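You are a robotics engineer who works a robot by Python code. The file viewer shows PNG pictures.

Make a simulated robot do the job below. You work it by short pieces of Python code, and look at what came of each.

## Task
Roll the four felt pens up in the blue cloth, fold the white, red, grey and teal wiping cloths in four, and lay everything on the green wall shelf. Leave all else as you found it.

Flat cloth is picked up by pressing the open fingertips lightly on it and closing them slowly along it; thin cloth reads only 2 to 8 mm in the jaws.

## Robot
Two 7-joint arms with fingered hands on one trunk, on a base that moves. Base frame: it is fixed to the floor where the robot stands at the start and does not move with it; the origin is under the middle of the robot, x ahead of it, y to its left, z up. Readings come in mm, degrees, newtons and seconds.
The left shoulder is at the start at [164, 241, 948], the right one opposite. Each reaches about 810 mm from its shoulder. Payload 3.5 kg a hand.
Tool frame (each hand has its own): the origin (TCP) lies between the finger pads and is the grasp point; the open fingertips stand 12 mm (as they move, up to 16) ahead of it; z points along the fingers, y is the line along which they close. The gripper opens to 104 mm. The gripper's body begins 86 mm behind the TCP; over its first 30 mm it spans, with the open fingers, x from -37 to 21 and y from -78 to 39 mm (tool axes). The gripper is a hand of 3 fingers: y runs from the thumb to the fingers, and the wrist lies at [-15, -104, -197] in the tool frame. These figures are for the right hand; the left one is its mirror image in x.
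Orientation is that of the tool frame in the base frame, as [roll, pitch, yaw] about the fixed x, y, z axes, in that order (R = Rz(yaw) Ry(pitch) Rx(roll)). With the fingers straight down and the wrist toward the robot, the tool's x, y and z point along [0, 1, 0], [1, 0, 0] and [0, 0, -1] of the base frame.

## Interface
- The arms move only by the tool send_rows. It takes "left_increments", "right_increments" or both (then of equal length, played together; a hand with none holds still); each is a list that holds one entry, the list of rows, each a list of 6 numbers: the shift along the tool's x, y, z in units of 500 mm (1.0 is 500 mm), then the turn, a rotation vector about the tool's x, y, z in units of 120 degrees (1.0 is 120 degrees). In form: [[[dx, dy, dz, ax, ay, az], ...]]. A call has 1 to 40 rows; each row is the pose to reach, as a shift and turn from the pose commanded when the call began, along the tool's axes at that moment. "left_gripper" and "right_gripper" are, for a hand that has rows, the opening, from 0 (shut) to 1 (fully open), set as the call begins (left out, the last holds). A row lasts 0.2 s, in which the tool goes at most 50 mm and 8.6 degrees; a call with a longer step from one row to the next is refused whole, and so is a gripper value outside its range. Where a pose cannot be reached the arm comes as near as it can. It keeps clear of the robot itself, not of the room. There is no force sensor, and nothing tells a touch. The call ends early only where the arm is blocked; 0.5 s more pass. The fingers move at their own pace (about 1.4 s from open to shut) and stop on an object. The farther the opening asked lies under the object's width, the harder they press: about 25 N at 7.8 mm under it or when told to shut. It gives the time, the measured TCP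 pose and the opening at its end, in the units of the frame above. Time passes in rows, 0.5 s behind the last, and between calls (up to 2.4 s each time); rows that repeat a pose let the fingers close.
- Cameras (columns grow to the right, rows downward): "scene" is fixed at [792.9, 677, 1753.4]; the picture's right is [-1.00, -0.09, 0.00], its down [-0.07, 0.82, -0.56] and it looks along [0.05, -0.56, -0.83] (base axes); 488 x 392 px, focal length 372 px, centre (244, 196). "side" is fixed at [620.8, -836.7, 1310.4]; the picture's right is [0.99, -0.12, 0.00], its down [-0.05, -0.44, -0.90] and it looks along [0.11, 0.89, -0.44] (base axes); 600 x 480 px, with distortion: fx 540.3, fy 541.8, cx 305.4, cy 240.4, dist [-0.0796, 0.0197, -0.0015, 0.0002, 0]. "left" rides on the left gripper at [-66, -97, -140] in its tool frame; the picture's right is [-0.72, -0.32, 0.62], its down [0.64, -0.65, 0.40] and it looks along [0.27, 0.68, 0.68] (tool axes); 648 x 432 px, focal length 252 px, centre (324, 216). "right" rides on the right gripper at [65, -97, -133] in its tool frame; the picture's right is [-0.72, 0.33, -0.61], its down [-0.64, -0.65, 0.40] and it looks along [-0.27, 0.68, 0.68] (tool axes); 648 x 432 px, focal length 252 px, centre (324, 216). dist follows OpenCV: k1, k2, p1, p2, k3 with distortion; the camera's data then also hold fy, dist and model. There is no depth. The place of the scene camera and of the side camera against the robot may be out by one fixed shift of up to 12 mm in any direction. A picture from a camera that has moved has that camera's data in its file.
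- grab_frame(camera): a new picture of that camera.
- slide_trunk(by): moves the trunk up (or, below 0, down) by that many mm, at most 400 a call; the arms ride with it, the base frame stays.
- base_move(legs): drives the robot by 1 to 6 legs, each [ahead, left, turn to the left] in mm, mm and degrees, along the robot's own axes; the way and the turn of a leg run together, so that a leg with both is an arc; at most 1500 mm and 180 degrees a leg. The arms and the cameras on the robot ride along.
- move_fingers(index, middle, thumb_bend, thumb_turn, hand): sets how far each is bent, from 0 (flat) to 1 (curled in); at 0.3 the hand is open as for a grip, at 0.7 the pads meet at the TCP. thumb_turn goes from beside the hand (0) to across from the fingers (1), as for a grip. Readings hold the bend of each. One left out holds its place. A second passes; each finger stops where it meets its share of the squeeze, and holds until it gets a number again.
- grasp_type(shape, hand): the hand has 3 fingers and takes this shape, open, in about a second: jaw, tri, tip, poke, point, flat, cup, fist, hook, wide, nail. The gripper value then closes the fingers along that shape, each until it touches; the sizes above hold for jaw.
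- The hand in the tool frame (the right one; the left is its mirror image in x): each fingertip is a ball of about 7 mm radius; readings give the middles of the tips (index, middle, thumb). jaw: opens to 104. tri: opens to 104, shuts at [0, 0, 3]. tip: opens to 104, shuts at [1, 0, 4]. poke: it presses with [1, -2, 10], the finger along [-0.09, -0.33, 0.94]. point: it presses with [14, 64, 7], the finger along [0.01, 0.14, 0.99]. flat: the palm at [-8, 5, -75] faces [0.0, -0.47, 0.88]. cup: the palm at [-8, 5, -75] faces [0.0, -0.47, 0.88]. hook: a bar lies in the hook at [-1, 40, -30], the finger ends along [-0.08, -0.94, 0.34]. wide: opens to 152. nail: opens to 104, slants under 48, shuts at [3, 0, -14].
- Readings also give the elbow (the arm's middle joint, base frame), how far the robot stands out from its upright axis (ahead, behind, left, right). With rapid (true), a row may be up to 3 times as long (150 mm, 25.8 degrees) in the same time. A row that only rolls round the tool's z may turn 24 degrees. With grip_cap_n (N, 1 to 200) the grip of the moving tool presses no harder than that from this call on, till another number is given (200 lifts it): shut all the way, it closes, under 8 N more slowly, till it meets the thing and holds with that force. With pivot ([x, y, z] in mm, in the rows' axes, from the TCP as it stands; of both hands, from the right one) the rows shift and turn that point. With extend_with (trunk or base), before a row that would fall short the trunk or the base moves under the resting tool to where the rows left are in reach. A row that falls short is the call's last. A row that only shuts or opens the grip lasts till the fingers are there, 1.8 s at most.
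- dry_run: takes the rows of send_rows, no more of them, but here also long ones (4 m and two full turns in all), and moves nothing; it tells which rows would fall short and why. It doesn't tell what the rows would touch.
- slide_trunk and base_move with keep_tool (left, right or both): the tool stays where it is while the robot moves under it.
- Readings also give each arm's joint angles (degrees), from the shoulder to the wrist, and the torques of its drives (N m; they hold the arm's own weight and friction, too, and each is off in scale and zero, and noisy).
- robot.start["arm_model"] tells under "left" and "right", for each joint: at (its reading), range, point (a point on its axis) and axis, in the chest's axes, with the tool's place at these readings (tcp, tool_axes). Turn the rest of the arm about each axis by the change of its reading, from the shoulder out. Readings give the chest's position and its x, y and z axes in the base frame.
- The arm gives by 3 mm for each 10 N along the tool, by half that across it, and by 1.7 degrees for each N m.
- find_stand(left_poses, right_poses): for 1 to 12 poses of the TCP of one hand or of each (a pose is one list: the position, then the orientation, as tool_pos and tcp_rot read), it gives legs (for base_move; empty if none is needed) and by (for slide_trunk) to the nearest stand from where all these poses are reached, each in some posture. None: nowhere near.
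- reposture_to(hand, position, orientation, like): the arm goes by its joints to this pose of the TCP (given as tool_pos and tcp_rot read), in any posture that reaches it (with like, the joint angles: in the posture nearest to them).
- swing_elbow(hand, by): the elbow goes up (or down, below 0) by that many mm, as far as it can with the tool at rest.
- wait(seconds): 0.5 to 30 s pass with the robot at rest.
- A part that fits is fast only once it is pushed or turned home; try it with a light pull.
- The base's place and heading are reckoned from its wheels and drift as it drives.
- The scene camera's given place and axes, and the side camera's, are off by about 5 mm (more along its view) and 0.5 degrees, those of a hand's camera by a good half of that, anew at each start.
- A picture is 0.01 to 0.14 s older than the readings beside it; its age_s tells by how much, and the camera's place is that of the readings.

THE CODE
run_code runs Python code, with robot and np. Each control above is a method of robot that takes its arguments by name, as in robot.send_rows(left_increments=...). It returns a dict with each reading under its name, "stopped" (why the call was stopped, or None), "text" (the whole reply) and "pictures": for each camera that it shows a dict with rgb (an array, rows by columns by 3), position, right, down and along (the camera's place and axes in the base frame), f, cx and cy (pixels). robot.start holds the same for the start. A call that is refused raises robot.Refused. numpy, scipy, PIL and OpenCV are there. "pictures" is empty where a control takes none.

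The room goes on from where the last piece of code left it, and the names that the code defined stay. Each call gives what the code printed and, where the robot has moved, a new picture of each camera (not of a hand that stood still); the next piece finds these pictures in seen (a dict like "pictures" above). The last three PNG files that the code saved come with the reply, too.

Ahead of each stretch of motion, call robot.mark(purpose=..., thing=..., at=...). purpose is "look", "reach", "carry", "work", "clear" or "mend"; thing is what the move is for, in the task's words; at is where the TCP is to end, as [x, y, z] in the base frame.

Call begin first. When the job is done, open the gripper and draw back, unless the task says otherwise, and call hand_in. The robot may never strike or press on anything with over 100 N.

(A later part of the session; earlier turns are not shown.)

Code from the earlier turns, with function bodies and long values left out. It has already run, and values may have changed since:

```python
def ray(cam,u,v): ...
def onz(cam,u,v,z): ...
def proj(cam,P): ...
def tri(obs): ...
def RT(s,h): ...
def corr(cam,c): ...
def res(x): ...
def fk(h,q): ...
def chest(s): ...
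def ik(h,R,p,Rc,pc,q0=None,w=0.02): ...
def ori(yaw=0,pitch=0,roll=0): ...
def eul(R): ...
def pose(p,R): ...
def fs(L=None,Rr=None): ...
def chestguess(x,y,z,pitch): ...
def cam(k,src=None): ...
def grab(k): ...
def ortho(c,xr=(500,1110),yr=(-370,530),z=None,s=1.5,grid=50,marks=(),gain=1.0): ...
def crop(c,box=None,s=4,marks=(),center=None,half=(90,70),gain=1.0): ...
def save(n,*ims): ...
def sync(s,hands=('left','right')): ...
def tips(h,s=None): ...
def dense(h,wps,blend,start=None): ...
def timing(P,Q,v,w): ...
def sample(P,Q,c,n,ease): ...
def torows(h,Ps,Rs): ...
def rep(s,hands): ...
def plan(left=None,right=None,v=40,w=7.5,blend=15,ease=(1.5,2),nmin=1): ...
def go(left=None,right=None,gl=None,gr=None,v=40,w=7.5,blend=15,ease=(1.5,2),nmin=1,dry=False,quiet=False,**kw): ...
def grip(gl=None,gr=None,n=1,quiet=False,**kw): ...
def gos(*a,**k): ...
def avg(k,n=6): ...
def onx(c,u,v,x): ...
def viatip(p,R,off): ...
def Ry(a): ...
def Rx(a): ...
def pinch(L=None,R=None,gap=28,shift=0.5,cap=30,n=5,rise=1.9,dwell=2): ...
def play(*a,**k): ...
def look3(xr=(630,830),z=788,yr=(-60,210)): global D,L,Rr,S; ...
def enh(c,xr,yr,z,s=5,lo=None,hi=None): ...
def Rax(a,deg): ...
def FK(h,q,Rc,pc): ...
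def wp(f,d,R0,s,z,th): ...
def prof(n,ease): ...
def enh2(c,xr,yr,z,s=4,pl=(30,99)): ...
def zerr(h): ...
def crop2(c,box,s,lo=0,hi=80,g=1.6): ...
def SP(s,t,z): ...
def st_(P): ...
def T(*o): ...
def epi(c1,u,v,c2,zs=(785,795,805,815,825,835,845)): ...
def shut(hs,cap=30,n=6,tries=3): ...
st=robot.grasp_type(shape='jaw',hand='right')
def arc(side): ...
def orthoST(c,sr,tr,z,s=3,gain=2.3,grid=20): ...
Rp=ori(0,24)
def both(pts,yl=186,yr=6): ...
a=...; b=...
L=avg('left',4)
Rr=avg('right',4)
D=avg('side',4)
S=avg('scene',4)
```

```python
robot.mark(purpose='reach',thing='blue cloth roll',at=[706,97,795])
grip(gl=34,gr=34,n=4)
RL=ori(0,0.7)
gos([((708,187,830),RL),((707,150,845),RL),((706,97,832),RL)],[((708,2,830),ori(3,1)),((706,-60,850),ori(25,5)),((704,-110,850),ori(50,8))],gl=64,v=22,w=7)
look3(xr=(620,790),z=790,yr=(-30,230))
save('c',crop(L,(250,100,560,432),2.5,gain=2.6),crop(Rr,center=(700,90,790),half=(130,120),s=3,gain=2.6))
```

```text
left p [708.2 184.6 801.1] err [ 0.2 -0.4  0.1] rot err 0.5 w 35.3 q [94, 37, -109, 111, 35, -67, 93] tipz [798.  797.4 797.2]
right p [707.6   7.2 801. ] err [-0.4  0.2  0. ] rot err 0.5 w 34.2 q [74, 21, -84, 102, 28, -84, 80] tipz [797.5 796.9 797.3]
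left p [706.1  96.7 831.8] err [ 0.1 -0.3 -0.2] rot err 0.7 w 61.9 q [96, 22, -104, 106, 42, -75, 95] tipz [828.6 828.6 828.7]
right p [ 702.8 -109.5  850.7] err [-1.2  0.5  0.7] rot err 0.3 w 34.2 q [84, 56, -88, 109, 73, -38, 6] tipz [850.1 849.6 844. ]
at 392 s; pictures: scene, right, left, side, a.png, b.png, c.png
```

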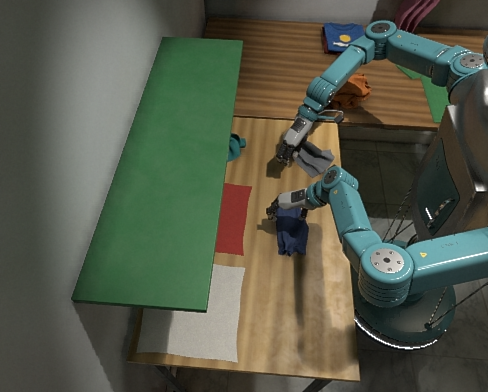

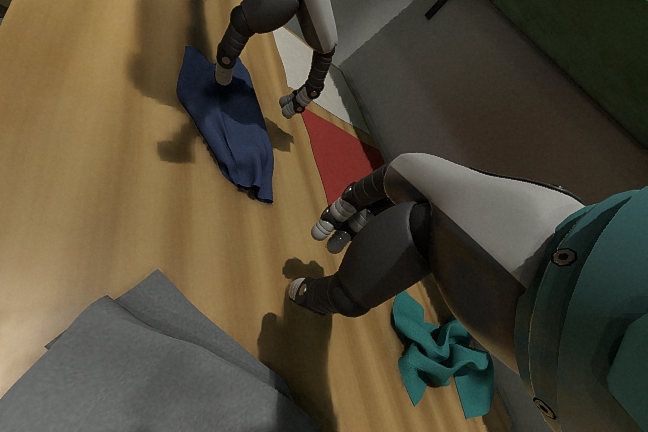

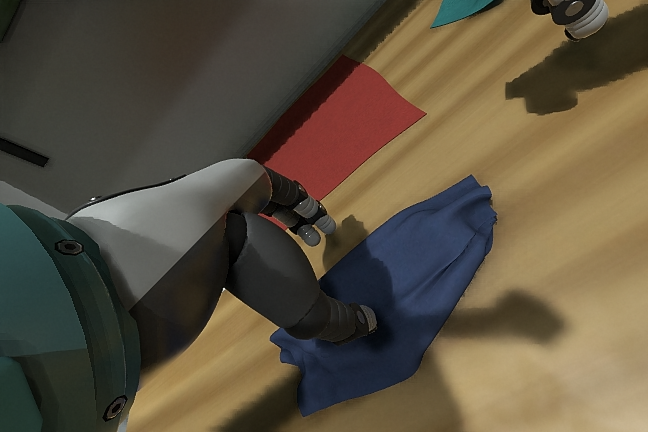

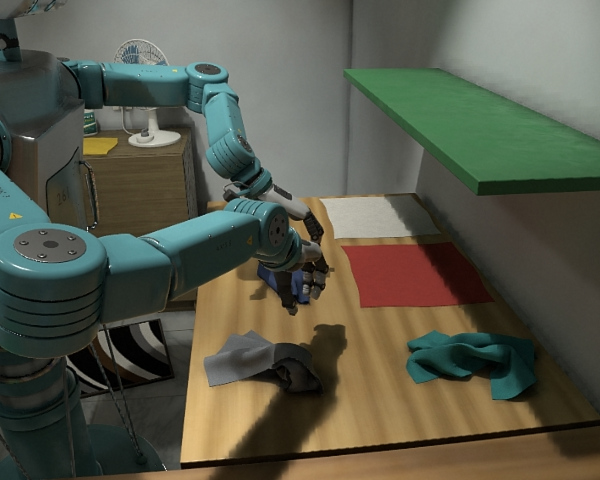

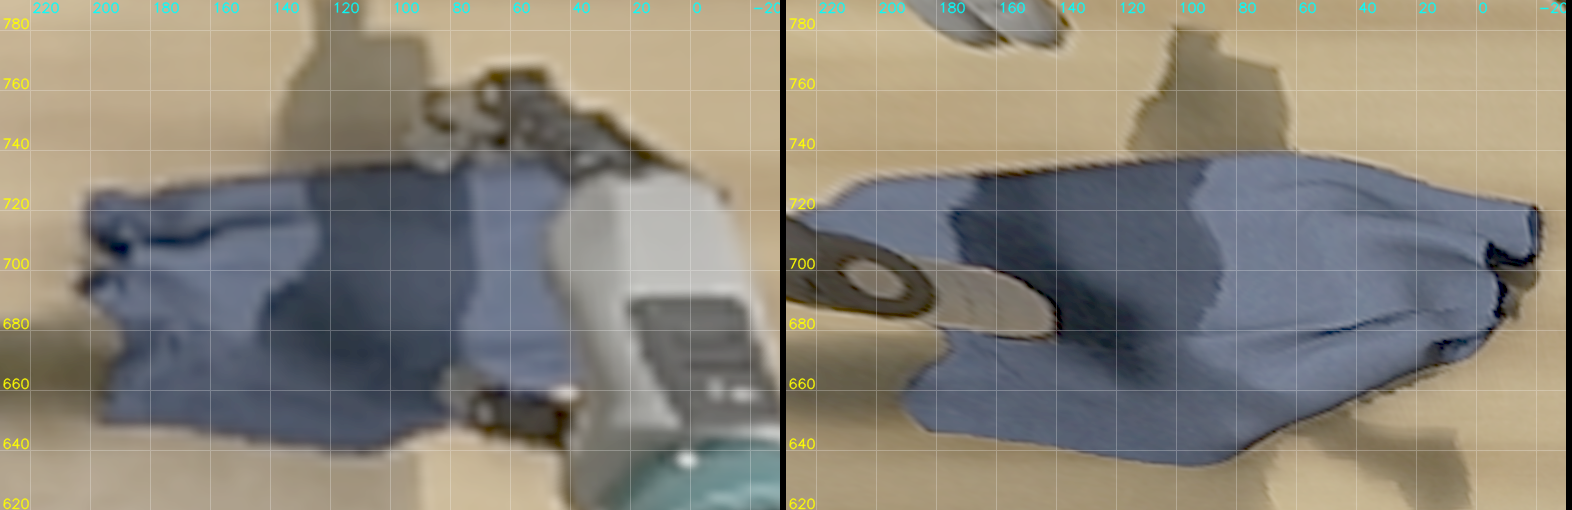

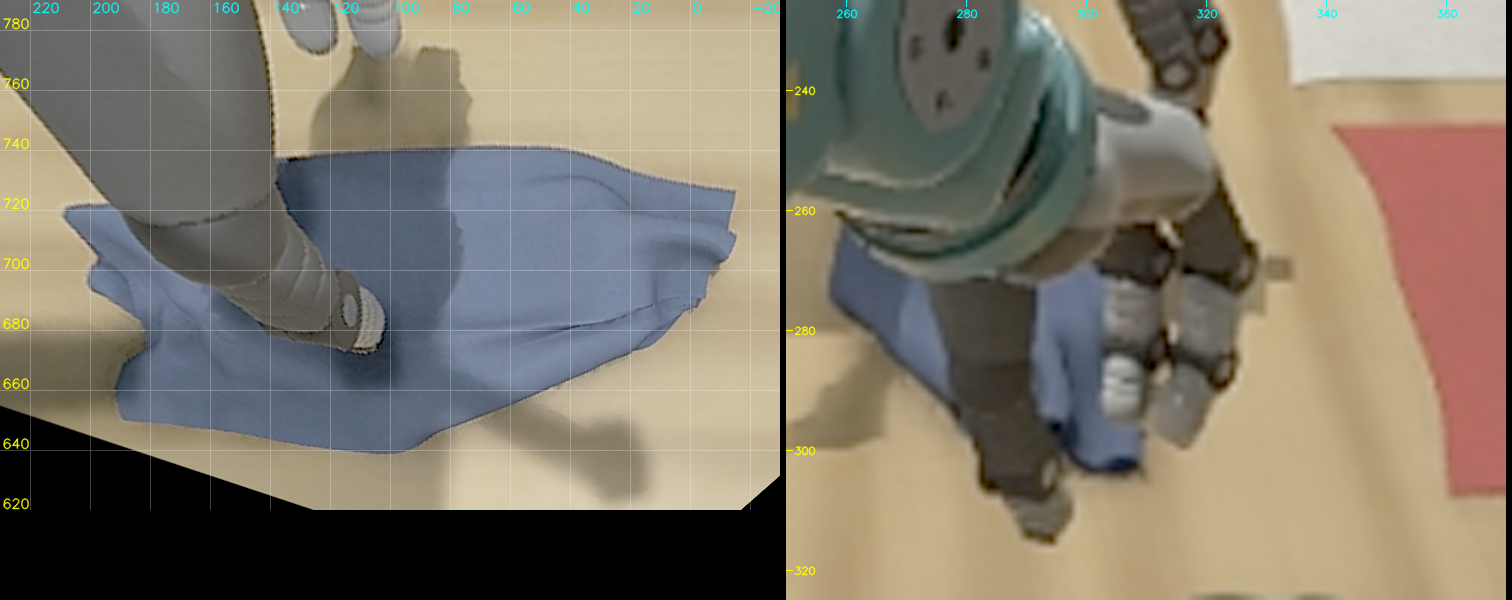

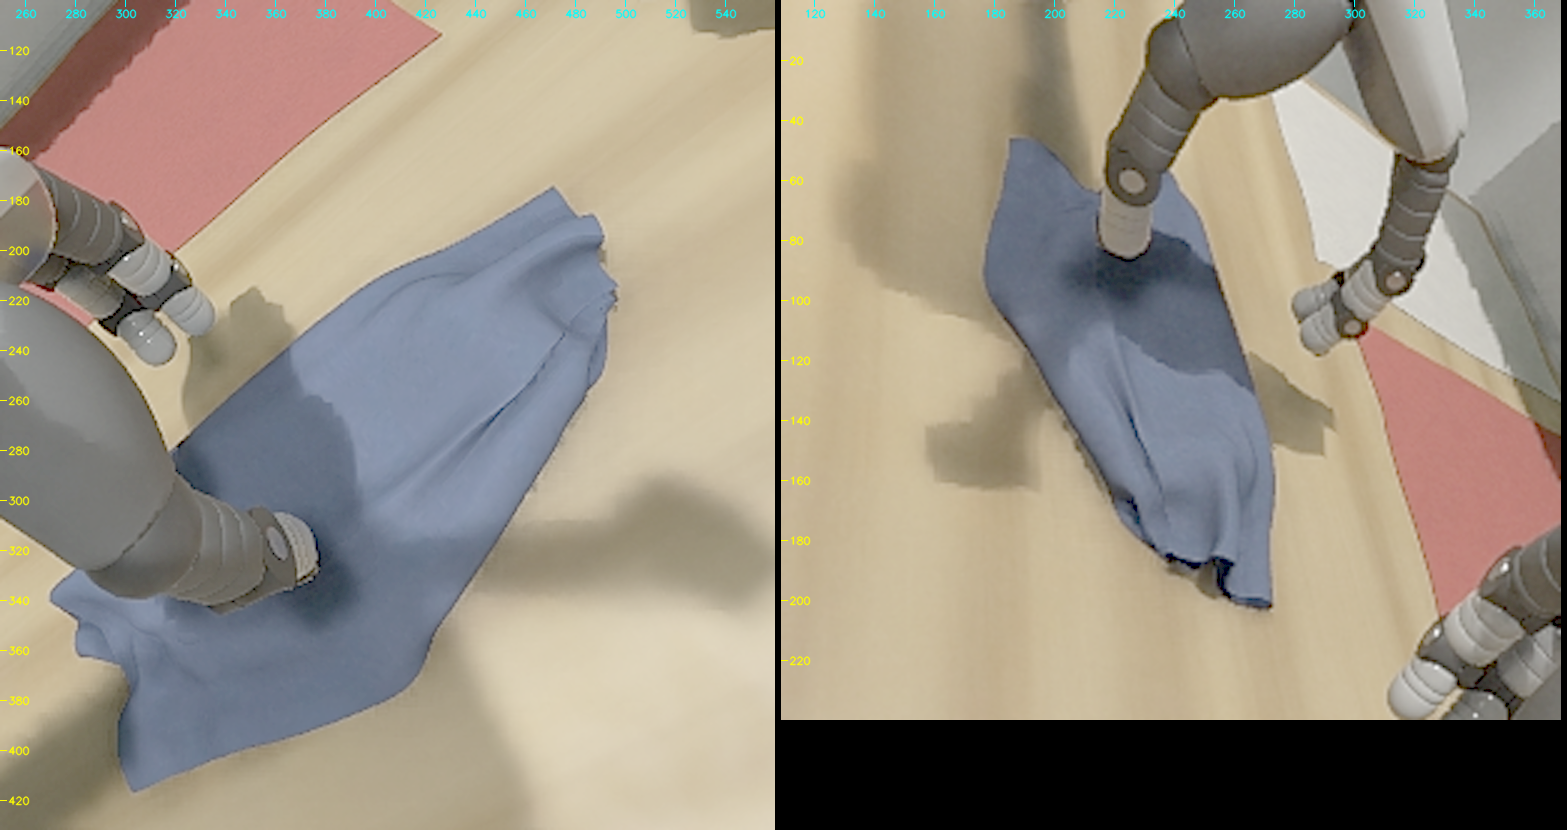

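```python
RL=ori(3,0.7)
gos([((707.5,97,803),RL)],None,v=12,ease=(1.5,3))
print(zerr('left'))
if zerr('left')<1:
    go([((707.5,97,793.8),RL)],None,v=5,ease=(1,2));print(zerr('left'))
if zerr('left')<1.5:
    robot.mark(purpose='work',thing='blue cloth roll',at=[697,97,794])
    R1=avg('right',3)
    go([((698,96.5,793.8),RL)],None,gl=33,v=2,nmin=8,ease=(1,1),grip_cap_n=9)
    print(tips('left'),st['left_gripper_width'])
    L=avg('left',4);Rr=avg('right',4)
    save('a',crop(R1,(160,20,340,220),4,gain=2.6),crop(Rr,(160,20,340,220),4,gain=2.6))
    save('b',crop(L,(250,100,560,432),2.5,gain=2.6))
```

```text
left p [707.4  96.3 803.2] err [-0.1 -0.7  0.2] rot err 0.5 w 61.9 q [93, 20, -106, 102, 39, -75, 99] tipz [799.9 799.9 800.2]
0.20000000000004547
left p [707.3  97.  793.9] err [-0.2  0.   0.1] rot err 0.5 w 61.9 q [92, 20, -107, 102, 38, -74, 99] tipz [790.6 790.6 790.9]
0.10000000000002274
left p [698.7  96.  794.5] err [ 0.7 -0.5  0.7] rot err 0.5 w 45.6 q [92, 20, -107, 104, 37, -76, 100] tipz [791.4 790.5 791.7]
[[730.4  92.5 791.4]
 [728.6 108.6 790.5]
 [668.8  94.3 791.7]] 45.6
at 396 s; pictures: scene, left, side, a.png, b.png
```

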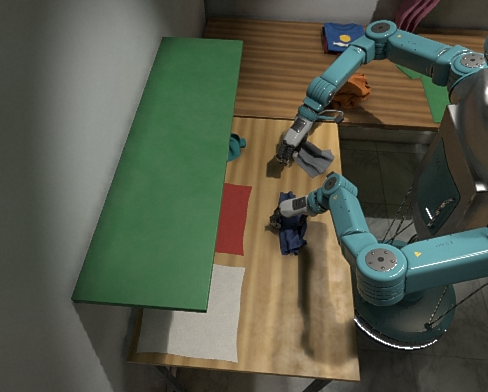

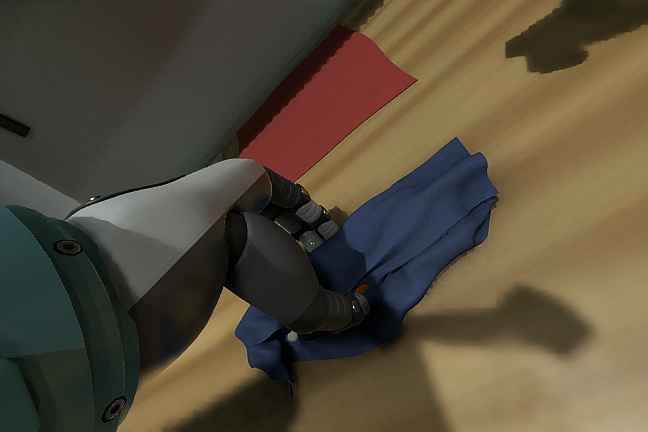

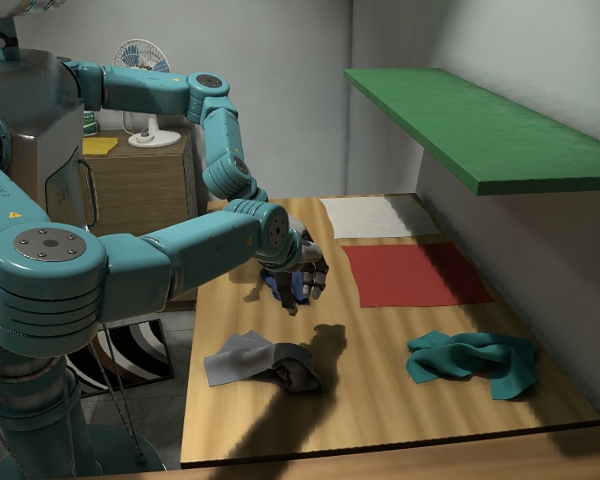

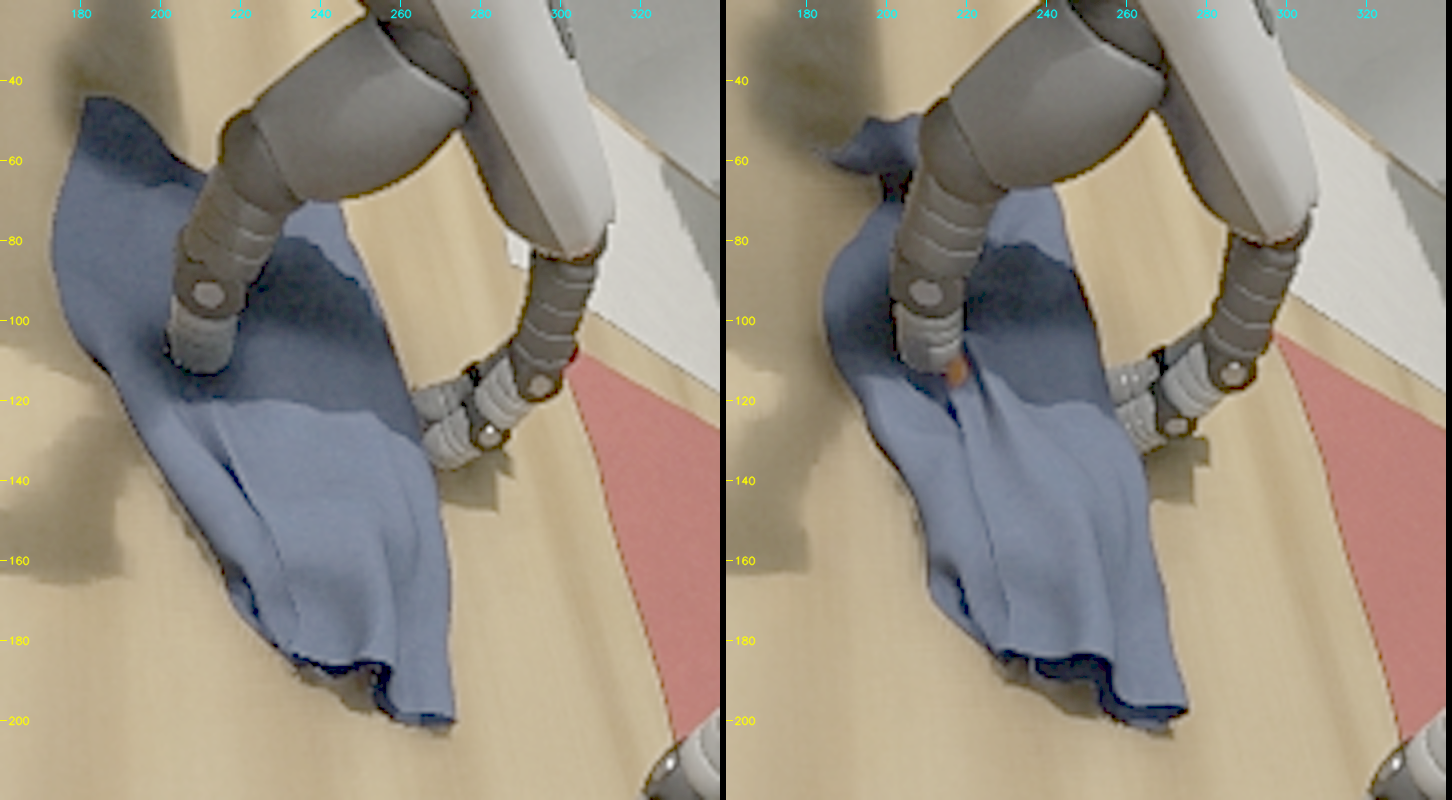

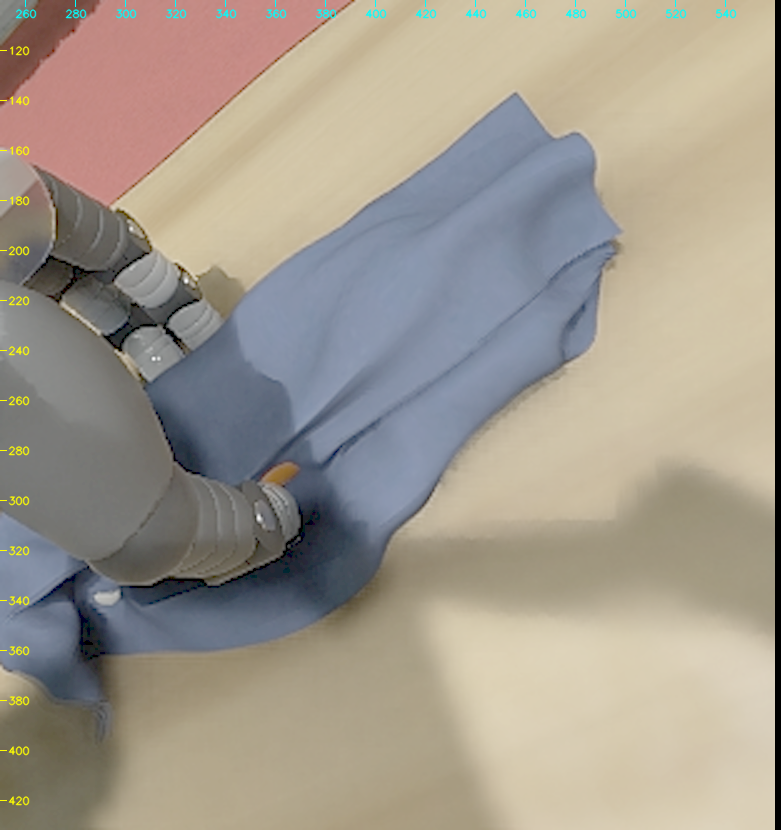

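```python
L=avg('left',8);Rr=avg('right',8);S=avg('scene',6)
save('a',crop2(L,(225,240,430,410),5,0,80,1.6),crop2(Rr,(175,35,265,150),6,0,80,1.6))
save('b',ortho(S,(620,790),(-30,230),z=790,s=3,grid=20,gain=2.2),ortho(L,(620,790),(-30,230),z=790,s=3,grid=20,gain=2.4))
print(onz(L,293,338,792),onz(L,362,288,792))
```

```text
[674.6 146.9 792. ] [677.5  84.9 792. ]
at 399 s; pictures: a.png, b.png
```

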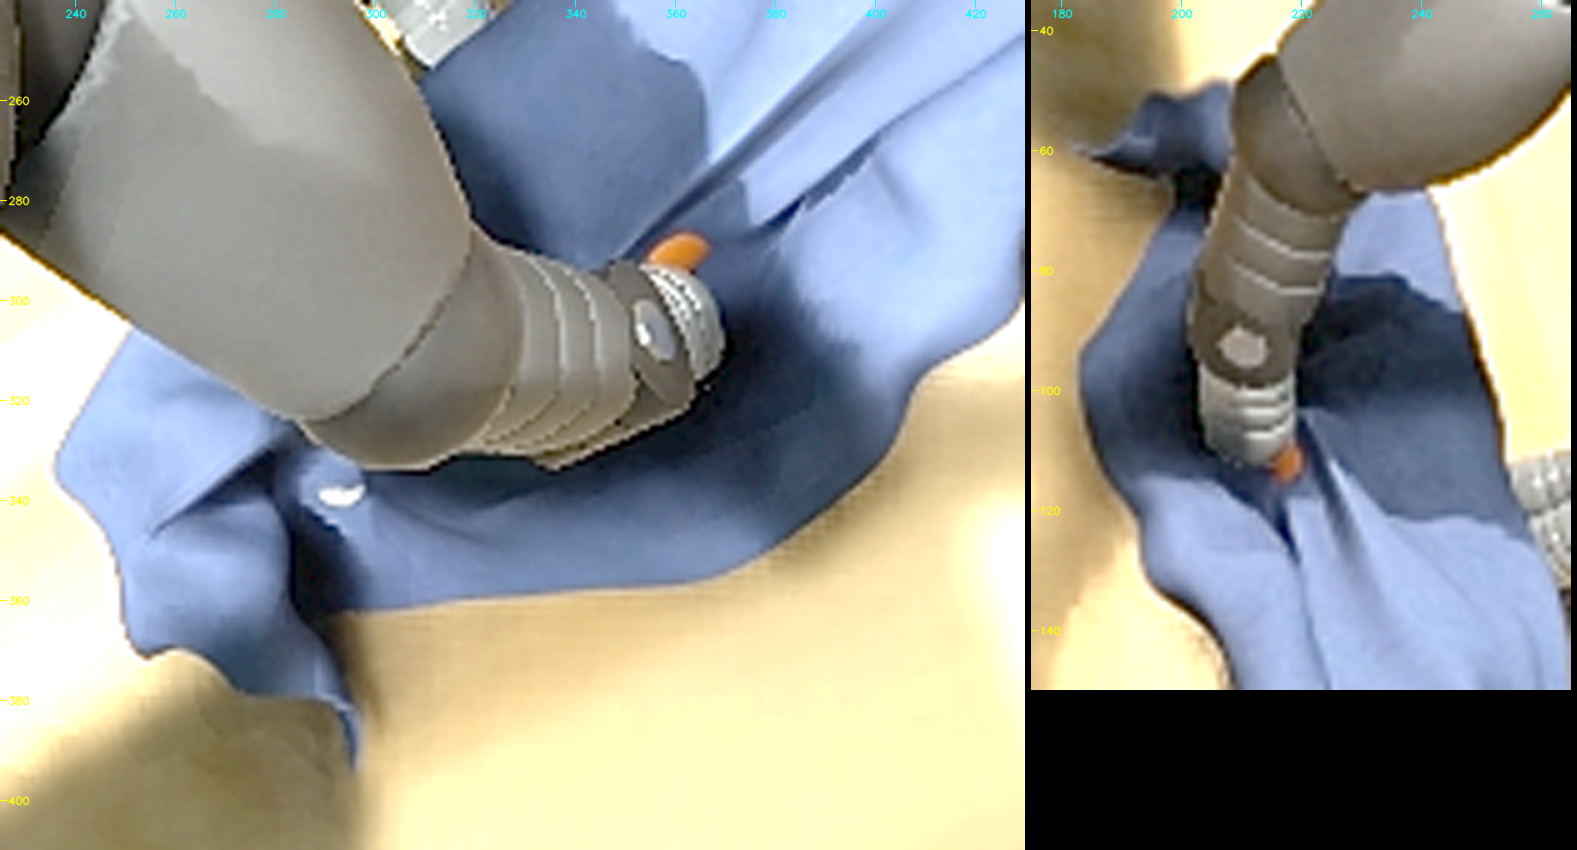

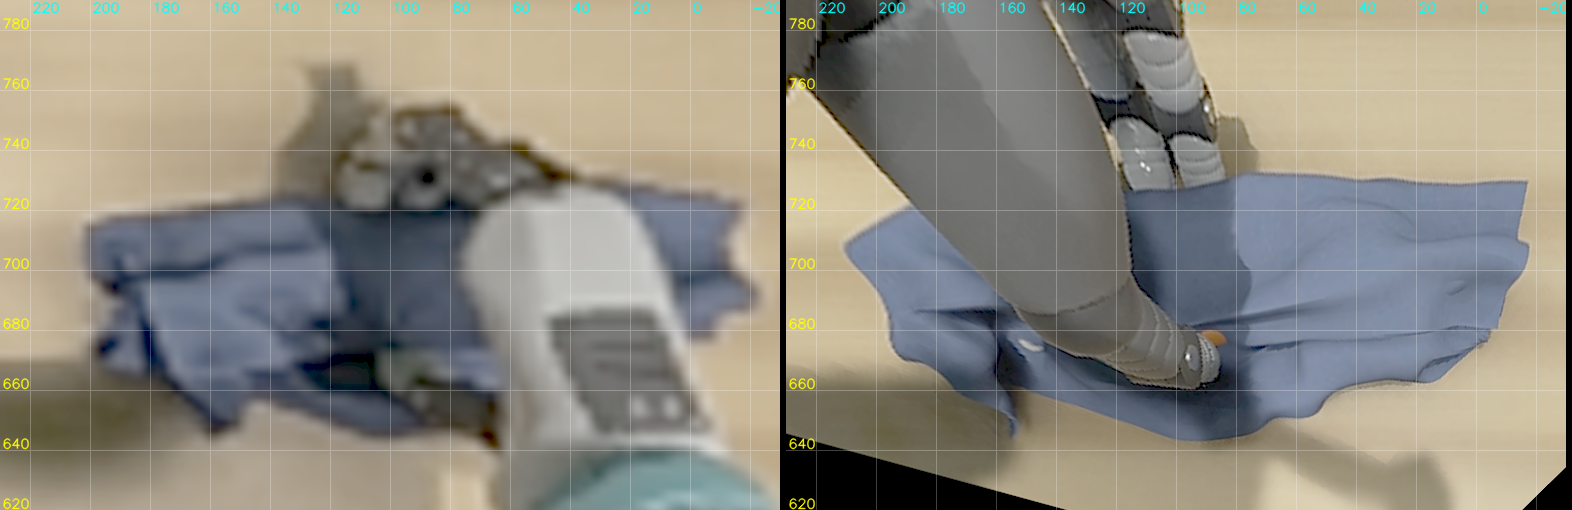

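```python
go([((696,96.5,797.5),ori(3,7))],None,gl=31,v=1.2,w=1.6,ease=(1,1),grip_cap_n=5)
print(tips('left'),st['left_gripper_width'])
L=avg('left',4);Rr=avg('right',4)
save('a',crop(Rr,(160,20,340,220),4,gain=2.6),crop(L,(220,100,560,432),2.4,gain=2.6))
```

```text
left p [695.7  96.  797.4] err [-0.3 -0.5 -0.1] rot err 0.6 w 25.5 q [92, 20, -110, 108, 29, -79, 107] tipz [795.4 795.8 791.8]
[[716.2  90.6 795.4]
 [716.3 108.7 795.8]
 [676.4  94.4 791.8]] 25.5
at 403 s; pictures: scene, left, side, a.png
```

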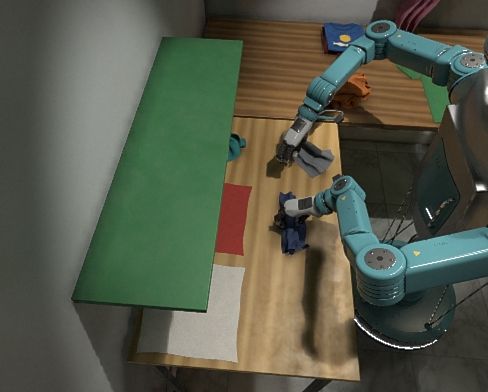

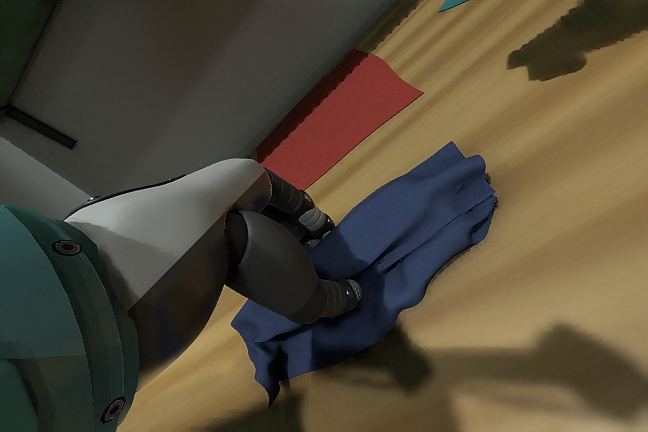

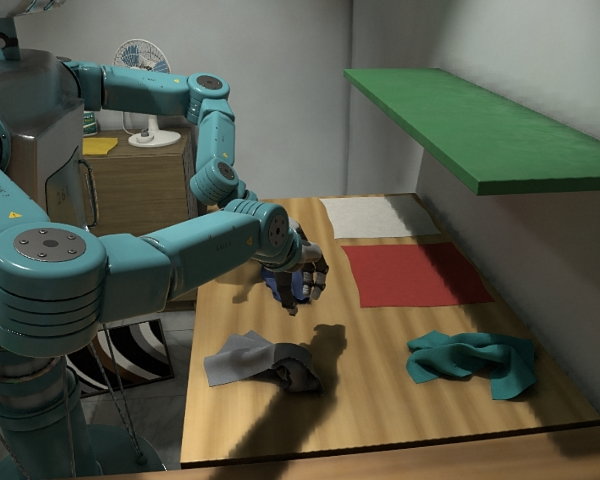

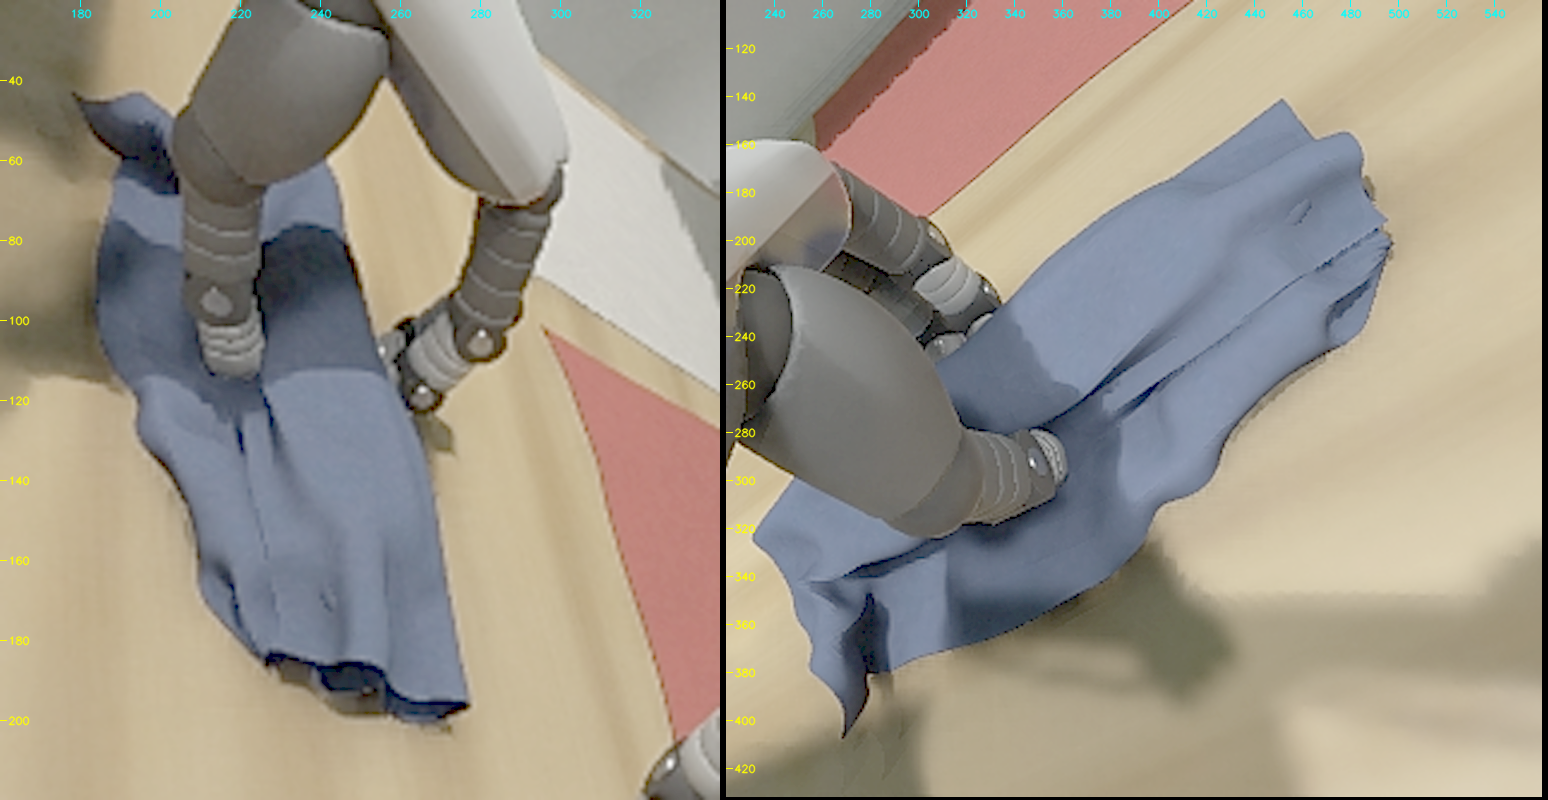

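```python
go([((703.5,97,796.5),ori(3,-5))],None,gl=39,v=2,w=3,ease=(1,1),grip_cap_n=5)
print(tips('left'),st['left_gripper_width'])
R1=avg('right',4);L1=avg('left',4)
go([((703.5,97,798),ori(3,-4))],None,gl=52,v=2,w=3,nmin=3,quiet=True,grip_cap_n=30)
go([((703,99,822),ori(2,-2)),((690,120,845),ori(-5,1))],None,v=12)
L=avg('left',4);Rr=avg('right',4);S=avg('scene',4)
save('a',crop(R1,(160,20,340,220),4,gain=2.6),crop(Rr,(160,20,340,220),4,gain=2.6))
save('b',crop(L,(220,100,560,432),2.4,gain=2.6),ortho(S,(620,790),(-30,230),z=795,s=3,grid=20,gain=2.2))
```

```text
left p [703.6  96.  796.4] err [ 0.1 -1.  -0.1] rot err 0.3 w 38.1 q [93, 20, -105, 99, 46, -73, 94] tipz [790.3 790.  796.3]
[[728.9  91.3 790.3]
 [729.  108.4 790. ]
 [676.5  94.9 796.3]] 38.1
left p [690.2 120.4 845.2] err [0.2 0.4 0.2] rot err 0.5 w 50.7 q [99, 29, -106, 113, 42, -73, 92] tipz [842.5 841.7 841.7]
at 407 s; pictures: scene, left, side, a.png, b.png
```

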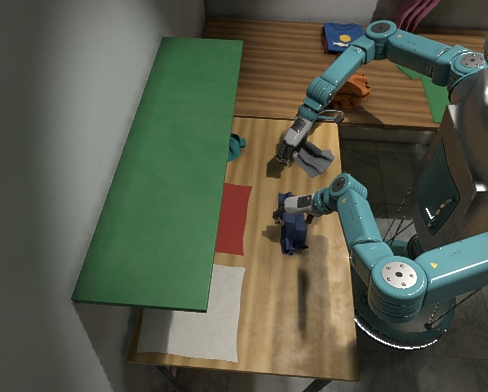

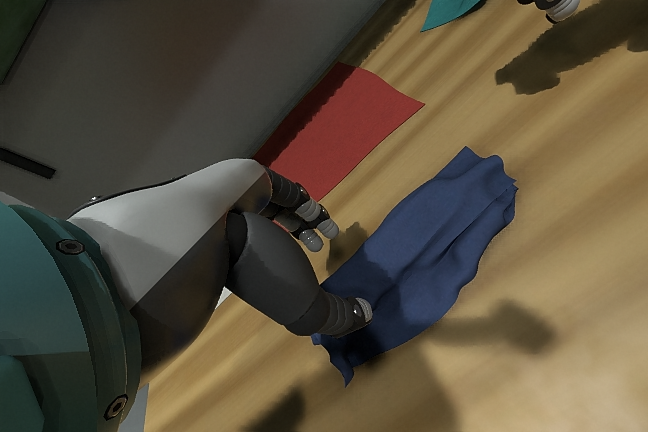

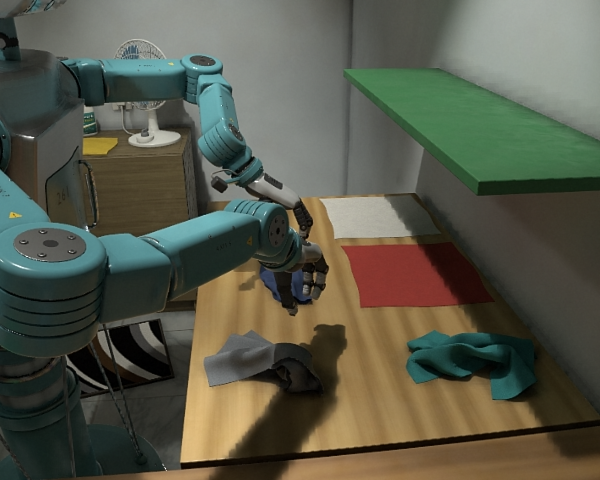

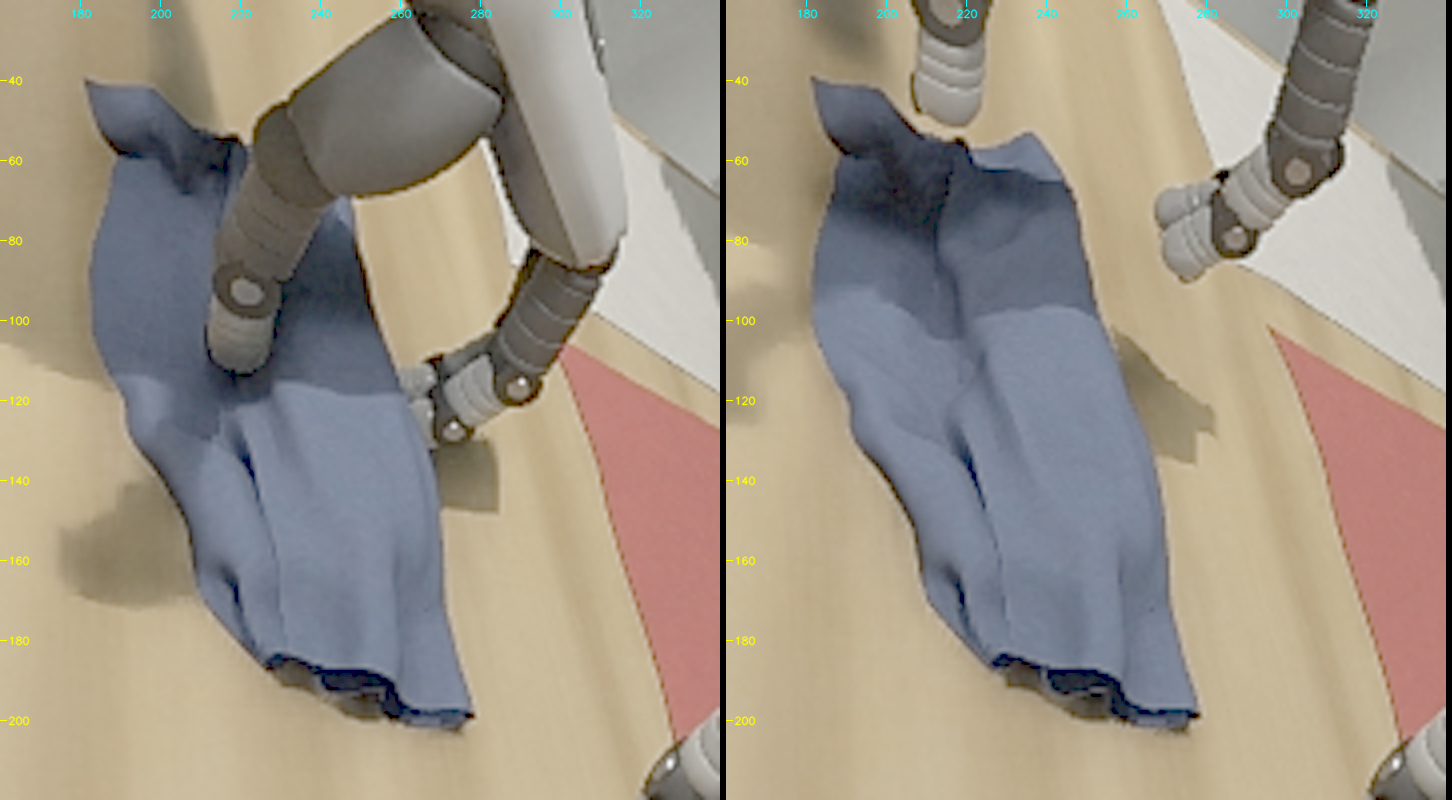

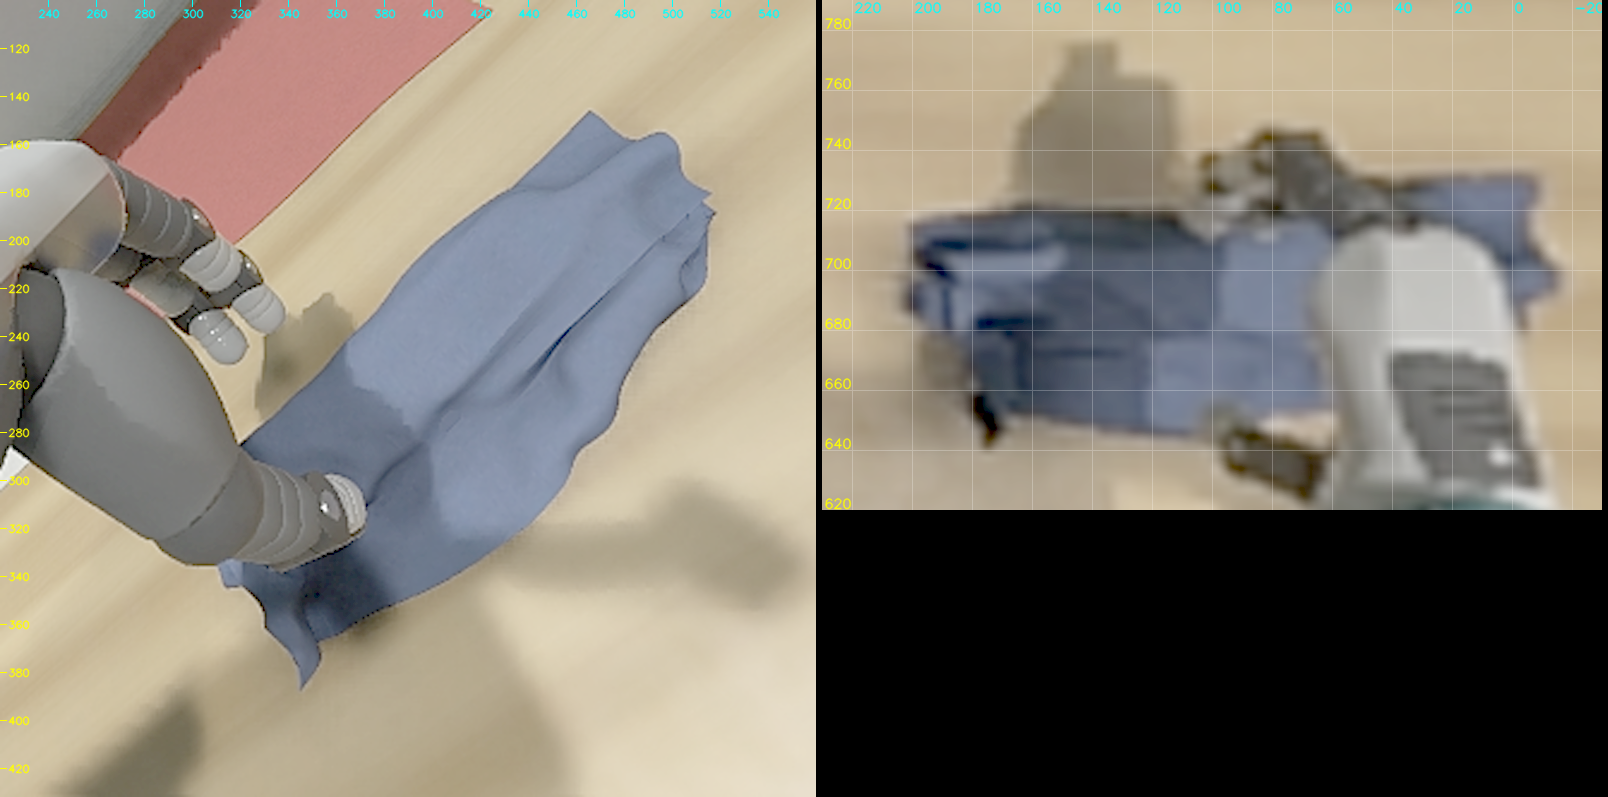

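```python
L=avg('left',8);Rr=avg('right',8)
save('a',ortho(L,(620,760),(-30,230),z=783,s=3,grid=20,gain=2.6),ortho(Rr,(620,760),(-30,230),z=783,s=3,grid=20,gain=2.6))
save('b',ortho(L,(620,760),(-30,230),z=808,s=3,grid=20,gain=2.6),ortho(Rr,(620,760),(-30,230),z=808,s=3,grid=20,gain=2.6))
T((L,465,146),(Rr,277,198));T((L,346,387),(Rr,181,39));T((L,475,273),(Rr,191,127));T((L,440,260),(Rr,218,133));T((L,493,155),(Rr,257,188))
```

```text
[730.6 -13.5 790.6] s,t,z [ 673.  -283.6  790.6] [2.5, 2.5]
[640.5 176.8 798. ] s,t,z [660.  -73.6 798. ] [1.3, 1.3]
[650.   56.2 785.5] s,t,z [ 624.1 -189.   785.5] [2.5, 2.5]
[677.2  66.8 779.8] s,t,z [ 653.2 -189.3  779.8] [0.2, 0.2]
[701.3 -13.3 799.3] s,t,z [ 645.9 -272.5  799.3] [2.1, 2.1]
at 407 s; pictures: a.png, b.png
```

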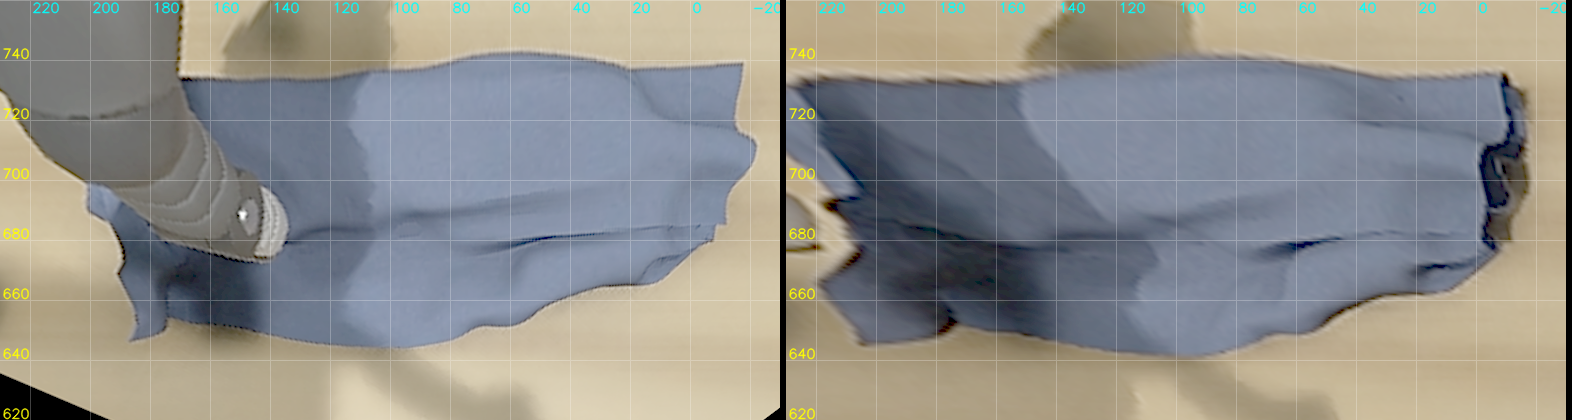

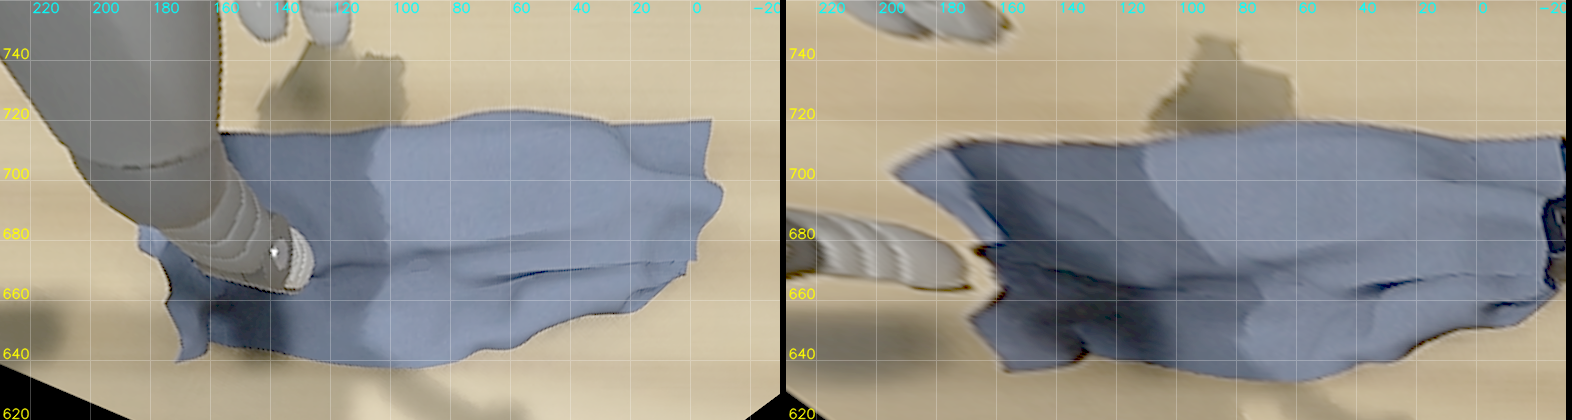

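```python
robot.mark(purpose='work',thing='blue cloth roll',at=[640,103,792])
RL=ori(-90,0.7)
gos([((672,112,840),ori(-60,1)),((660,103,815),RL),((660,103,800),RL)],None,gl=68,v=14,w=8,ease=(1.5,3))
print(zerr('left'))
go([((660,103,791.8),RL)],None,v=5,ease=(1,2));print(zerr('left'))
R0=avg('right',3)
go([((642,103,791.8),RL)],None,v=4,ease=(1,2));print(zerr('left'))
L=avg('left',4);Rr=avg('right',4);S=avg('scene',4)
save('a',crop(R0,(150,20,330,220),4,gain=2.6),crop(Rr,(150,20,330,220),4,gain=2.6))
save('b',crop(L,(150,80,520,432),2.2,gain=2.6),ortho(S,(600,770),(-30,230),z=795,s=3,grid=20,gain=2.2))
```

```text
left p [660.2 102.7 799.7] err [ 0.2 -0.3 -0.3] rot err 0.7 w 66.9 q [96, 32, -109, 92, 113, -37, -46] tipz [796.7 796.8 796.1]
-0.2999999999999545
left p [660.  102.2 793.1] err [ 0.  -0.8  1.3] rot err 0.6 w 66.9 q [95, 32, -109, 91, 113, -37, -47] tipz [790.  790.1 789.5]
1.3000000000000682
left p [642.4 102.6 792.9] err [ 0.4 -0.4  1.1] rot err 0.5 w 68.9 q [97, 33, -112, 96, 110, -34, -43] tipz [789.6 789.7 788.9]
1.1000000000000227
at 413 s; pictures: scene, left, side, a.png, b.png
```

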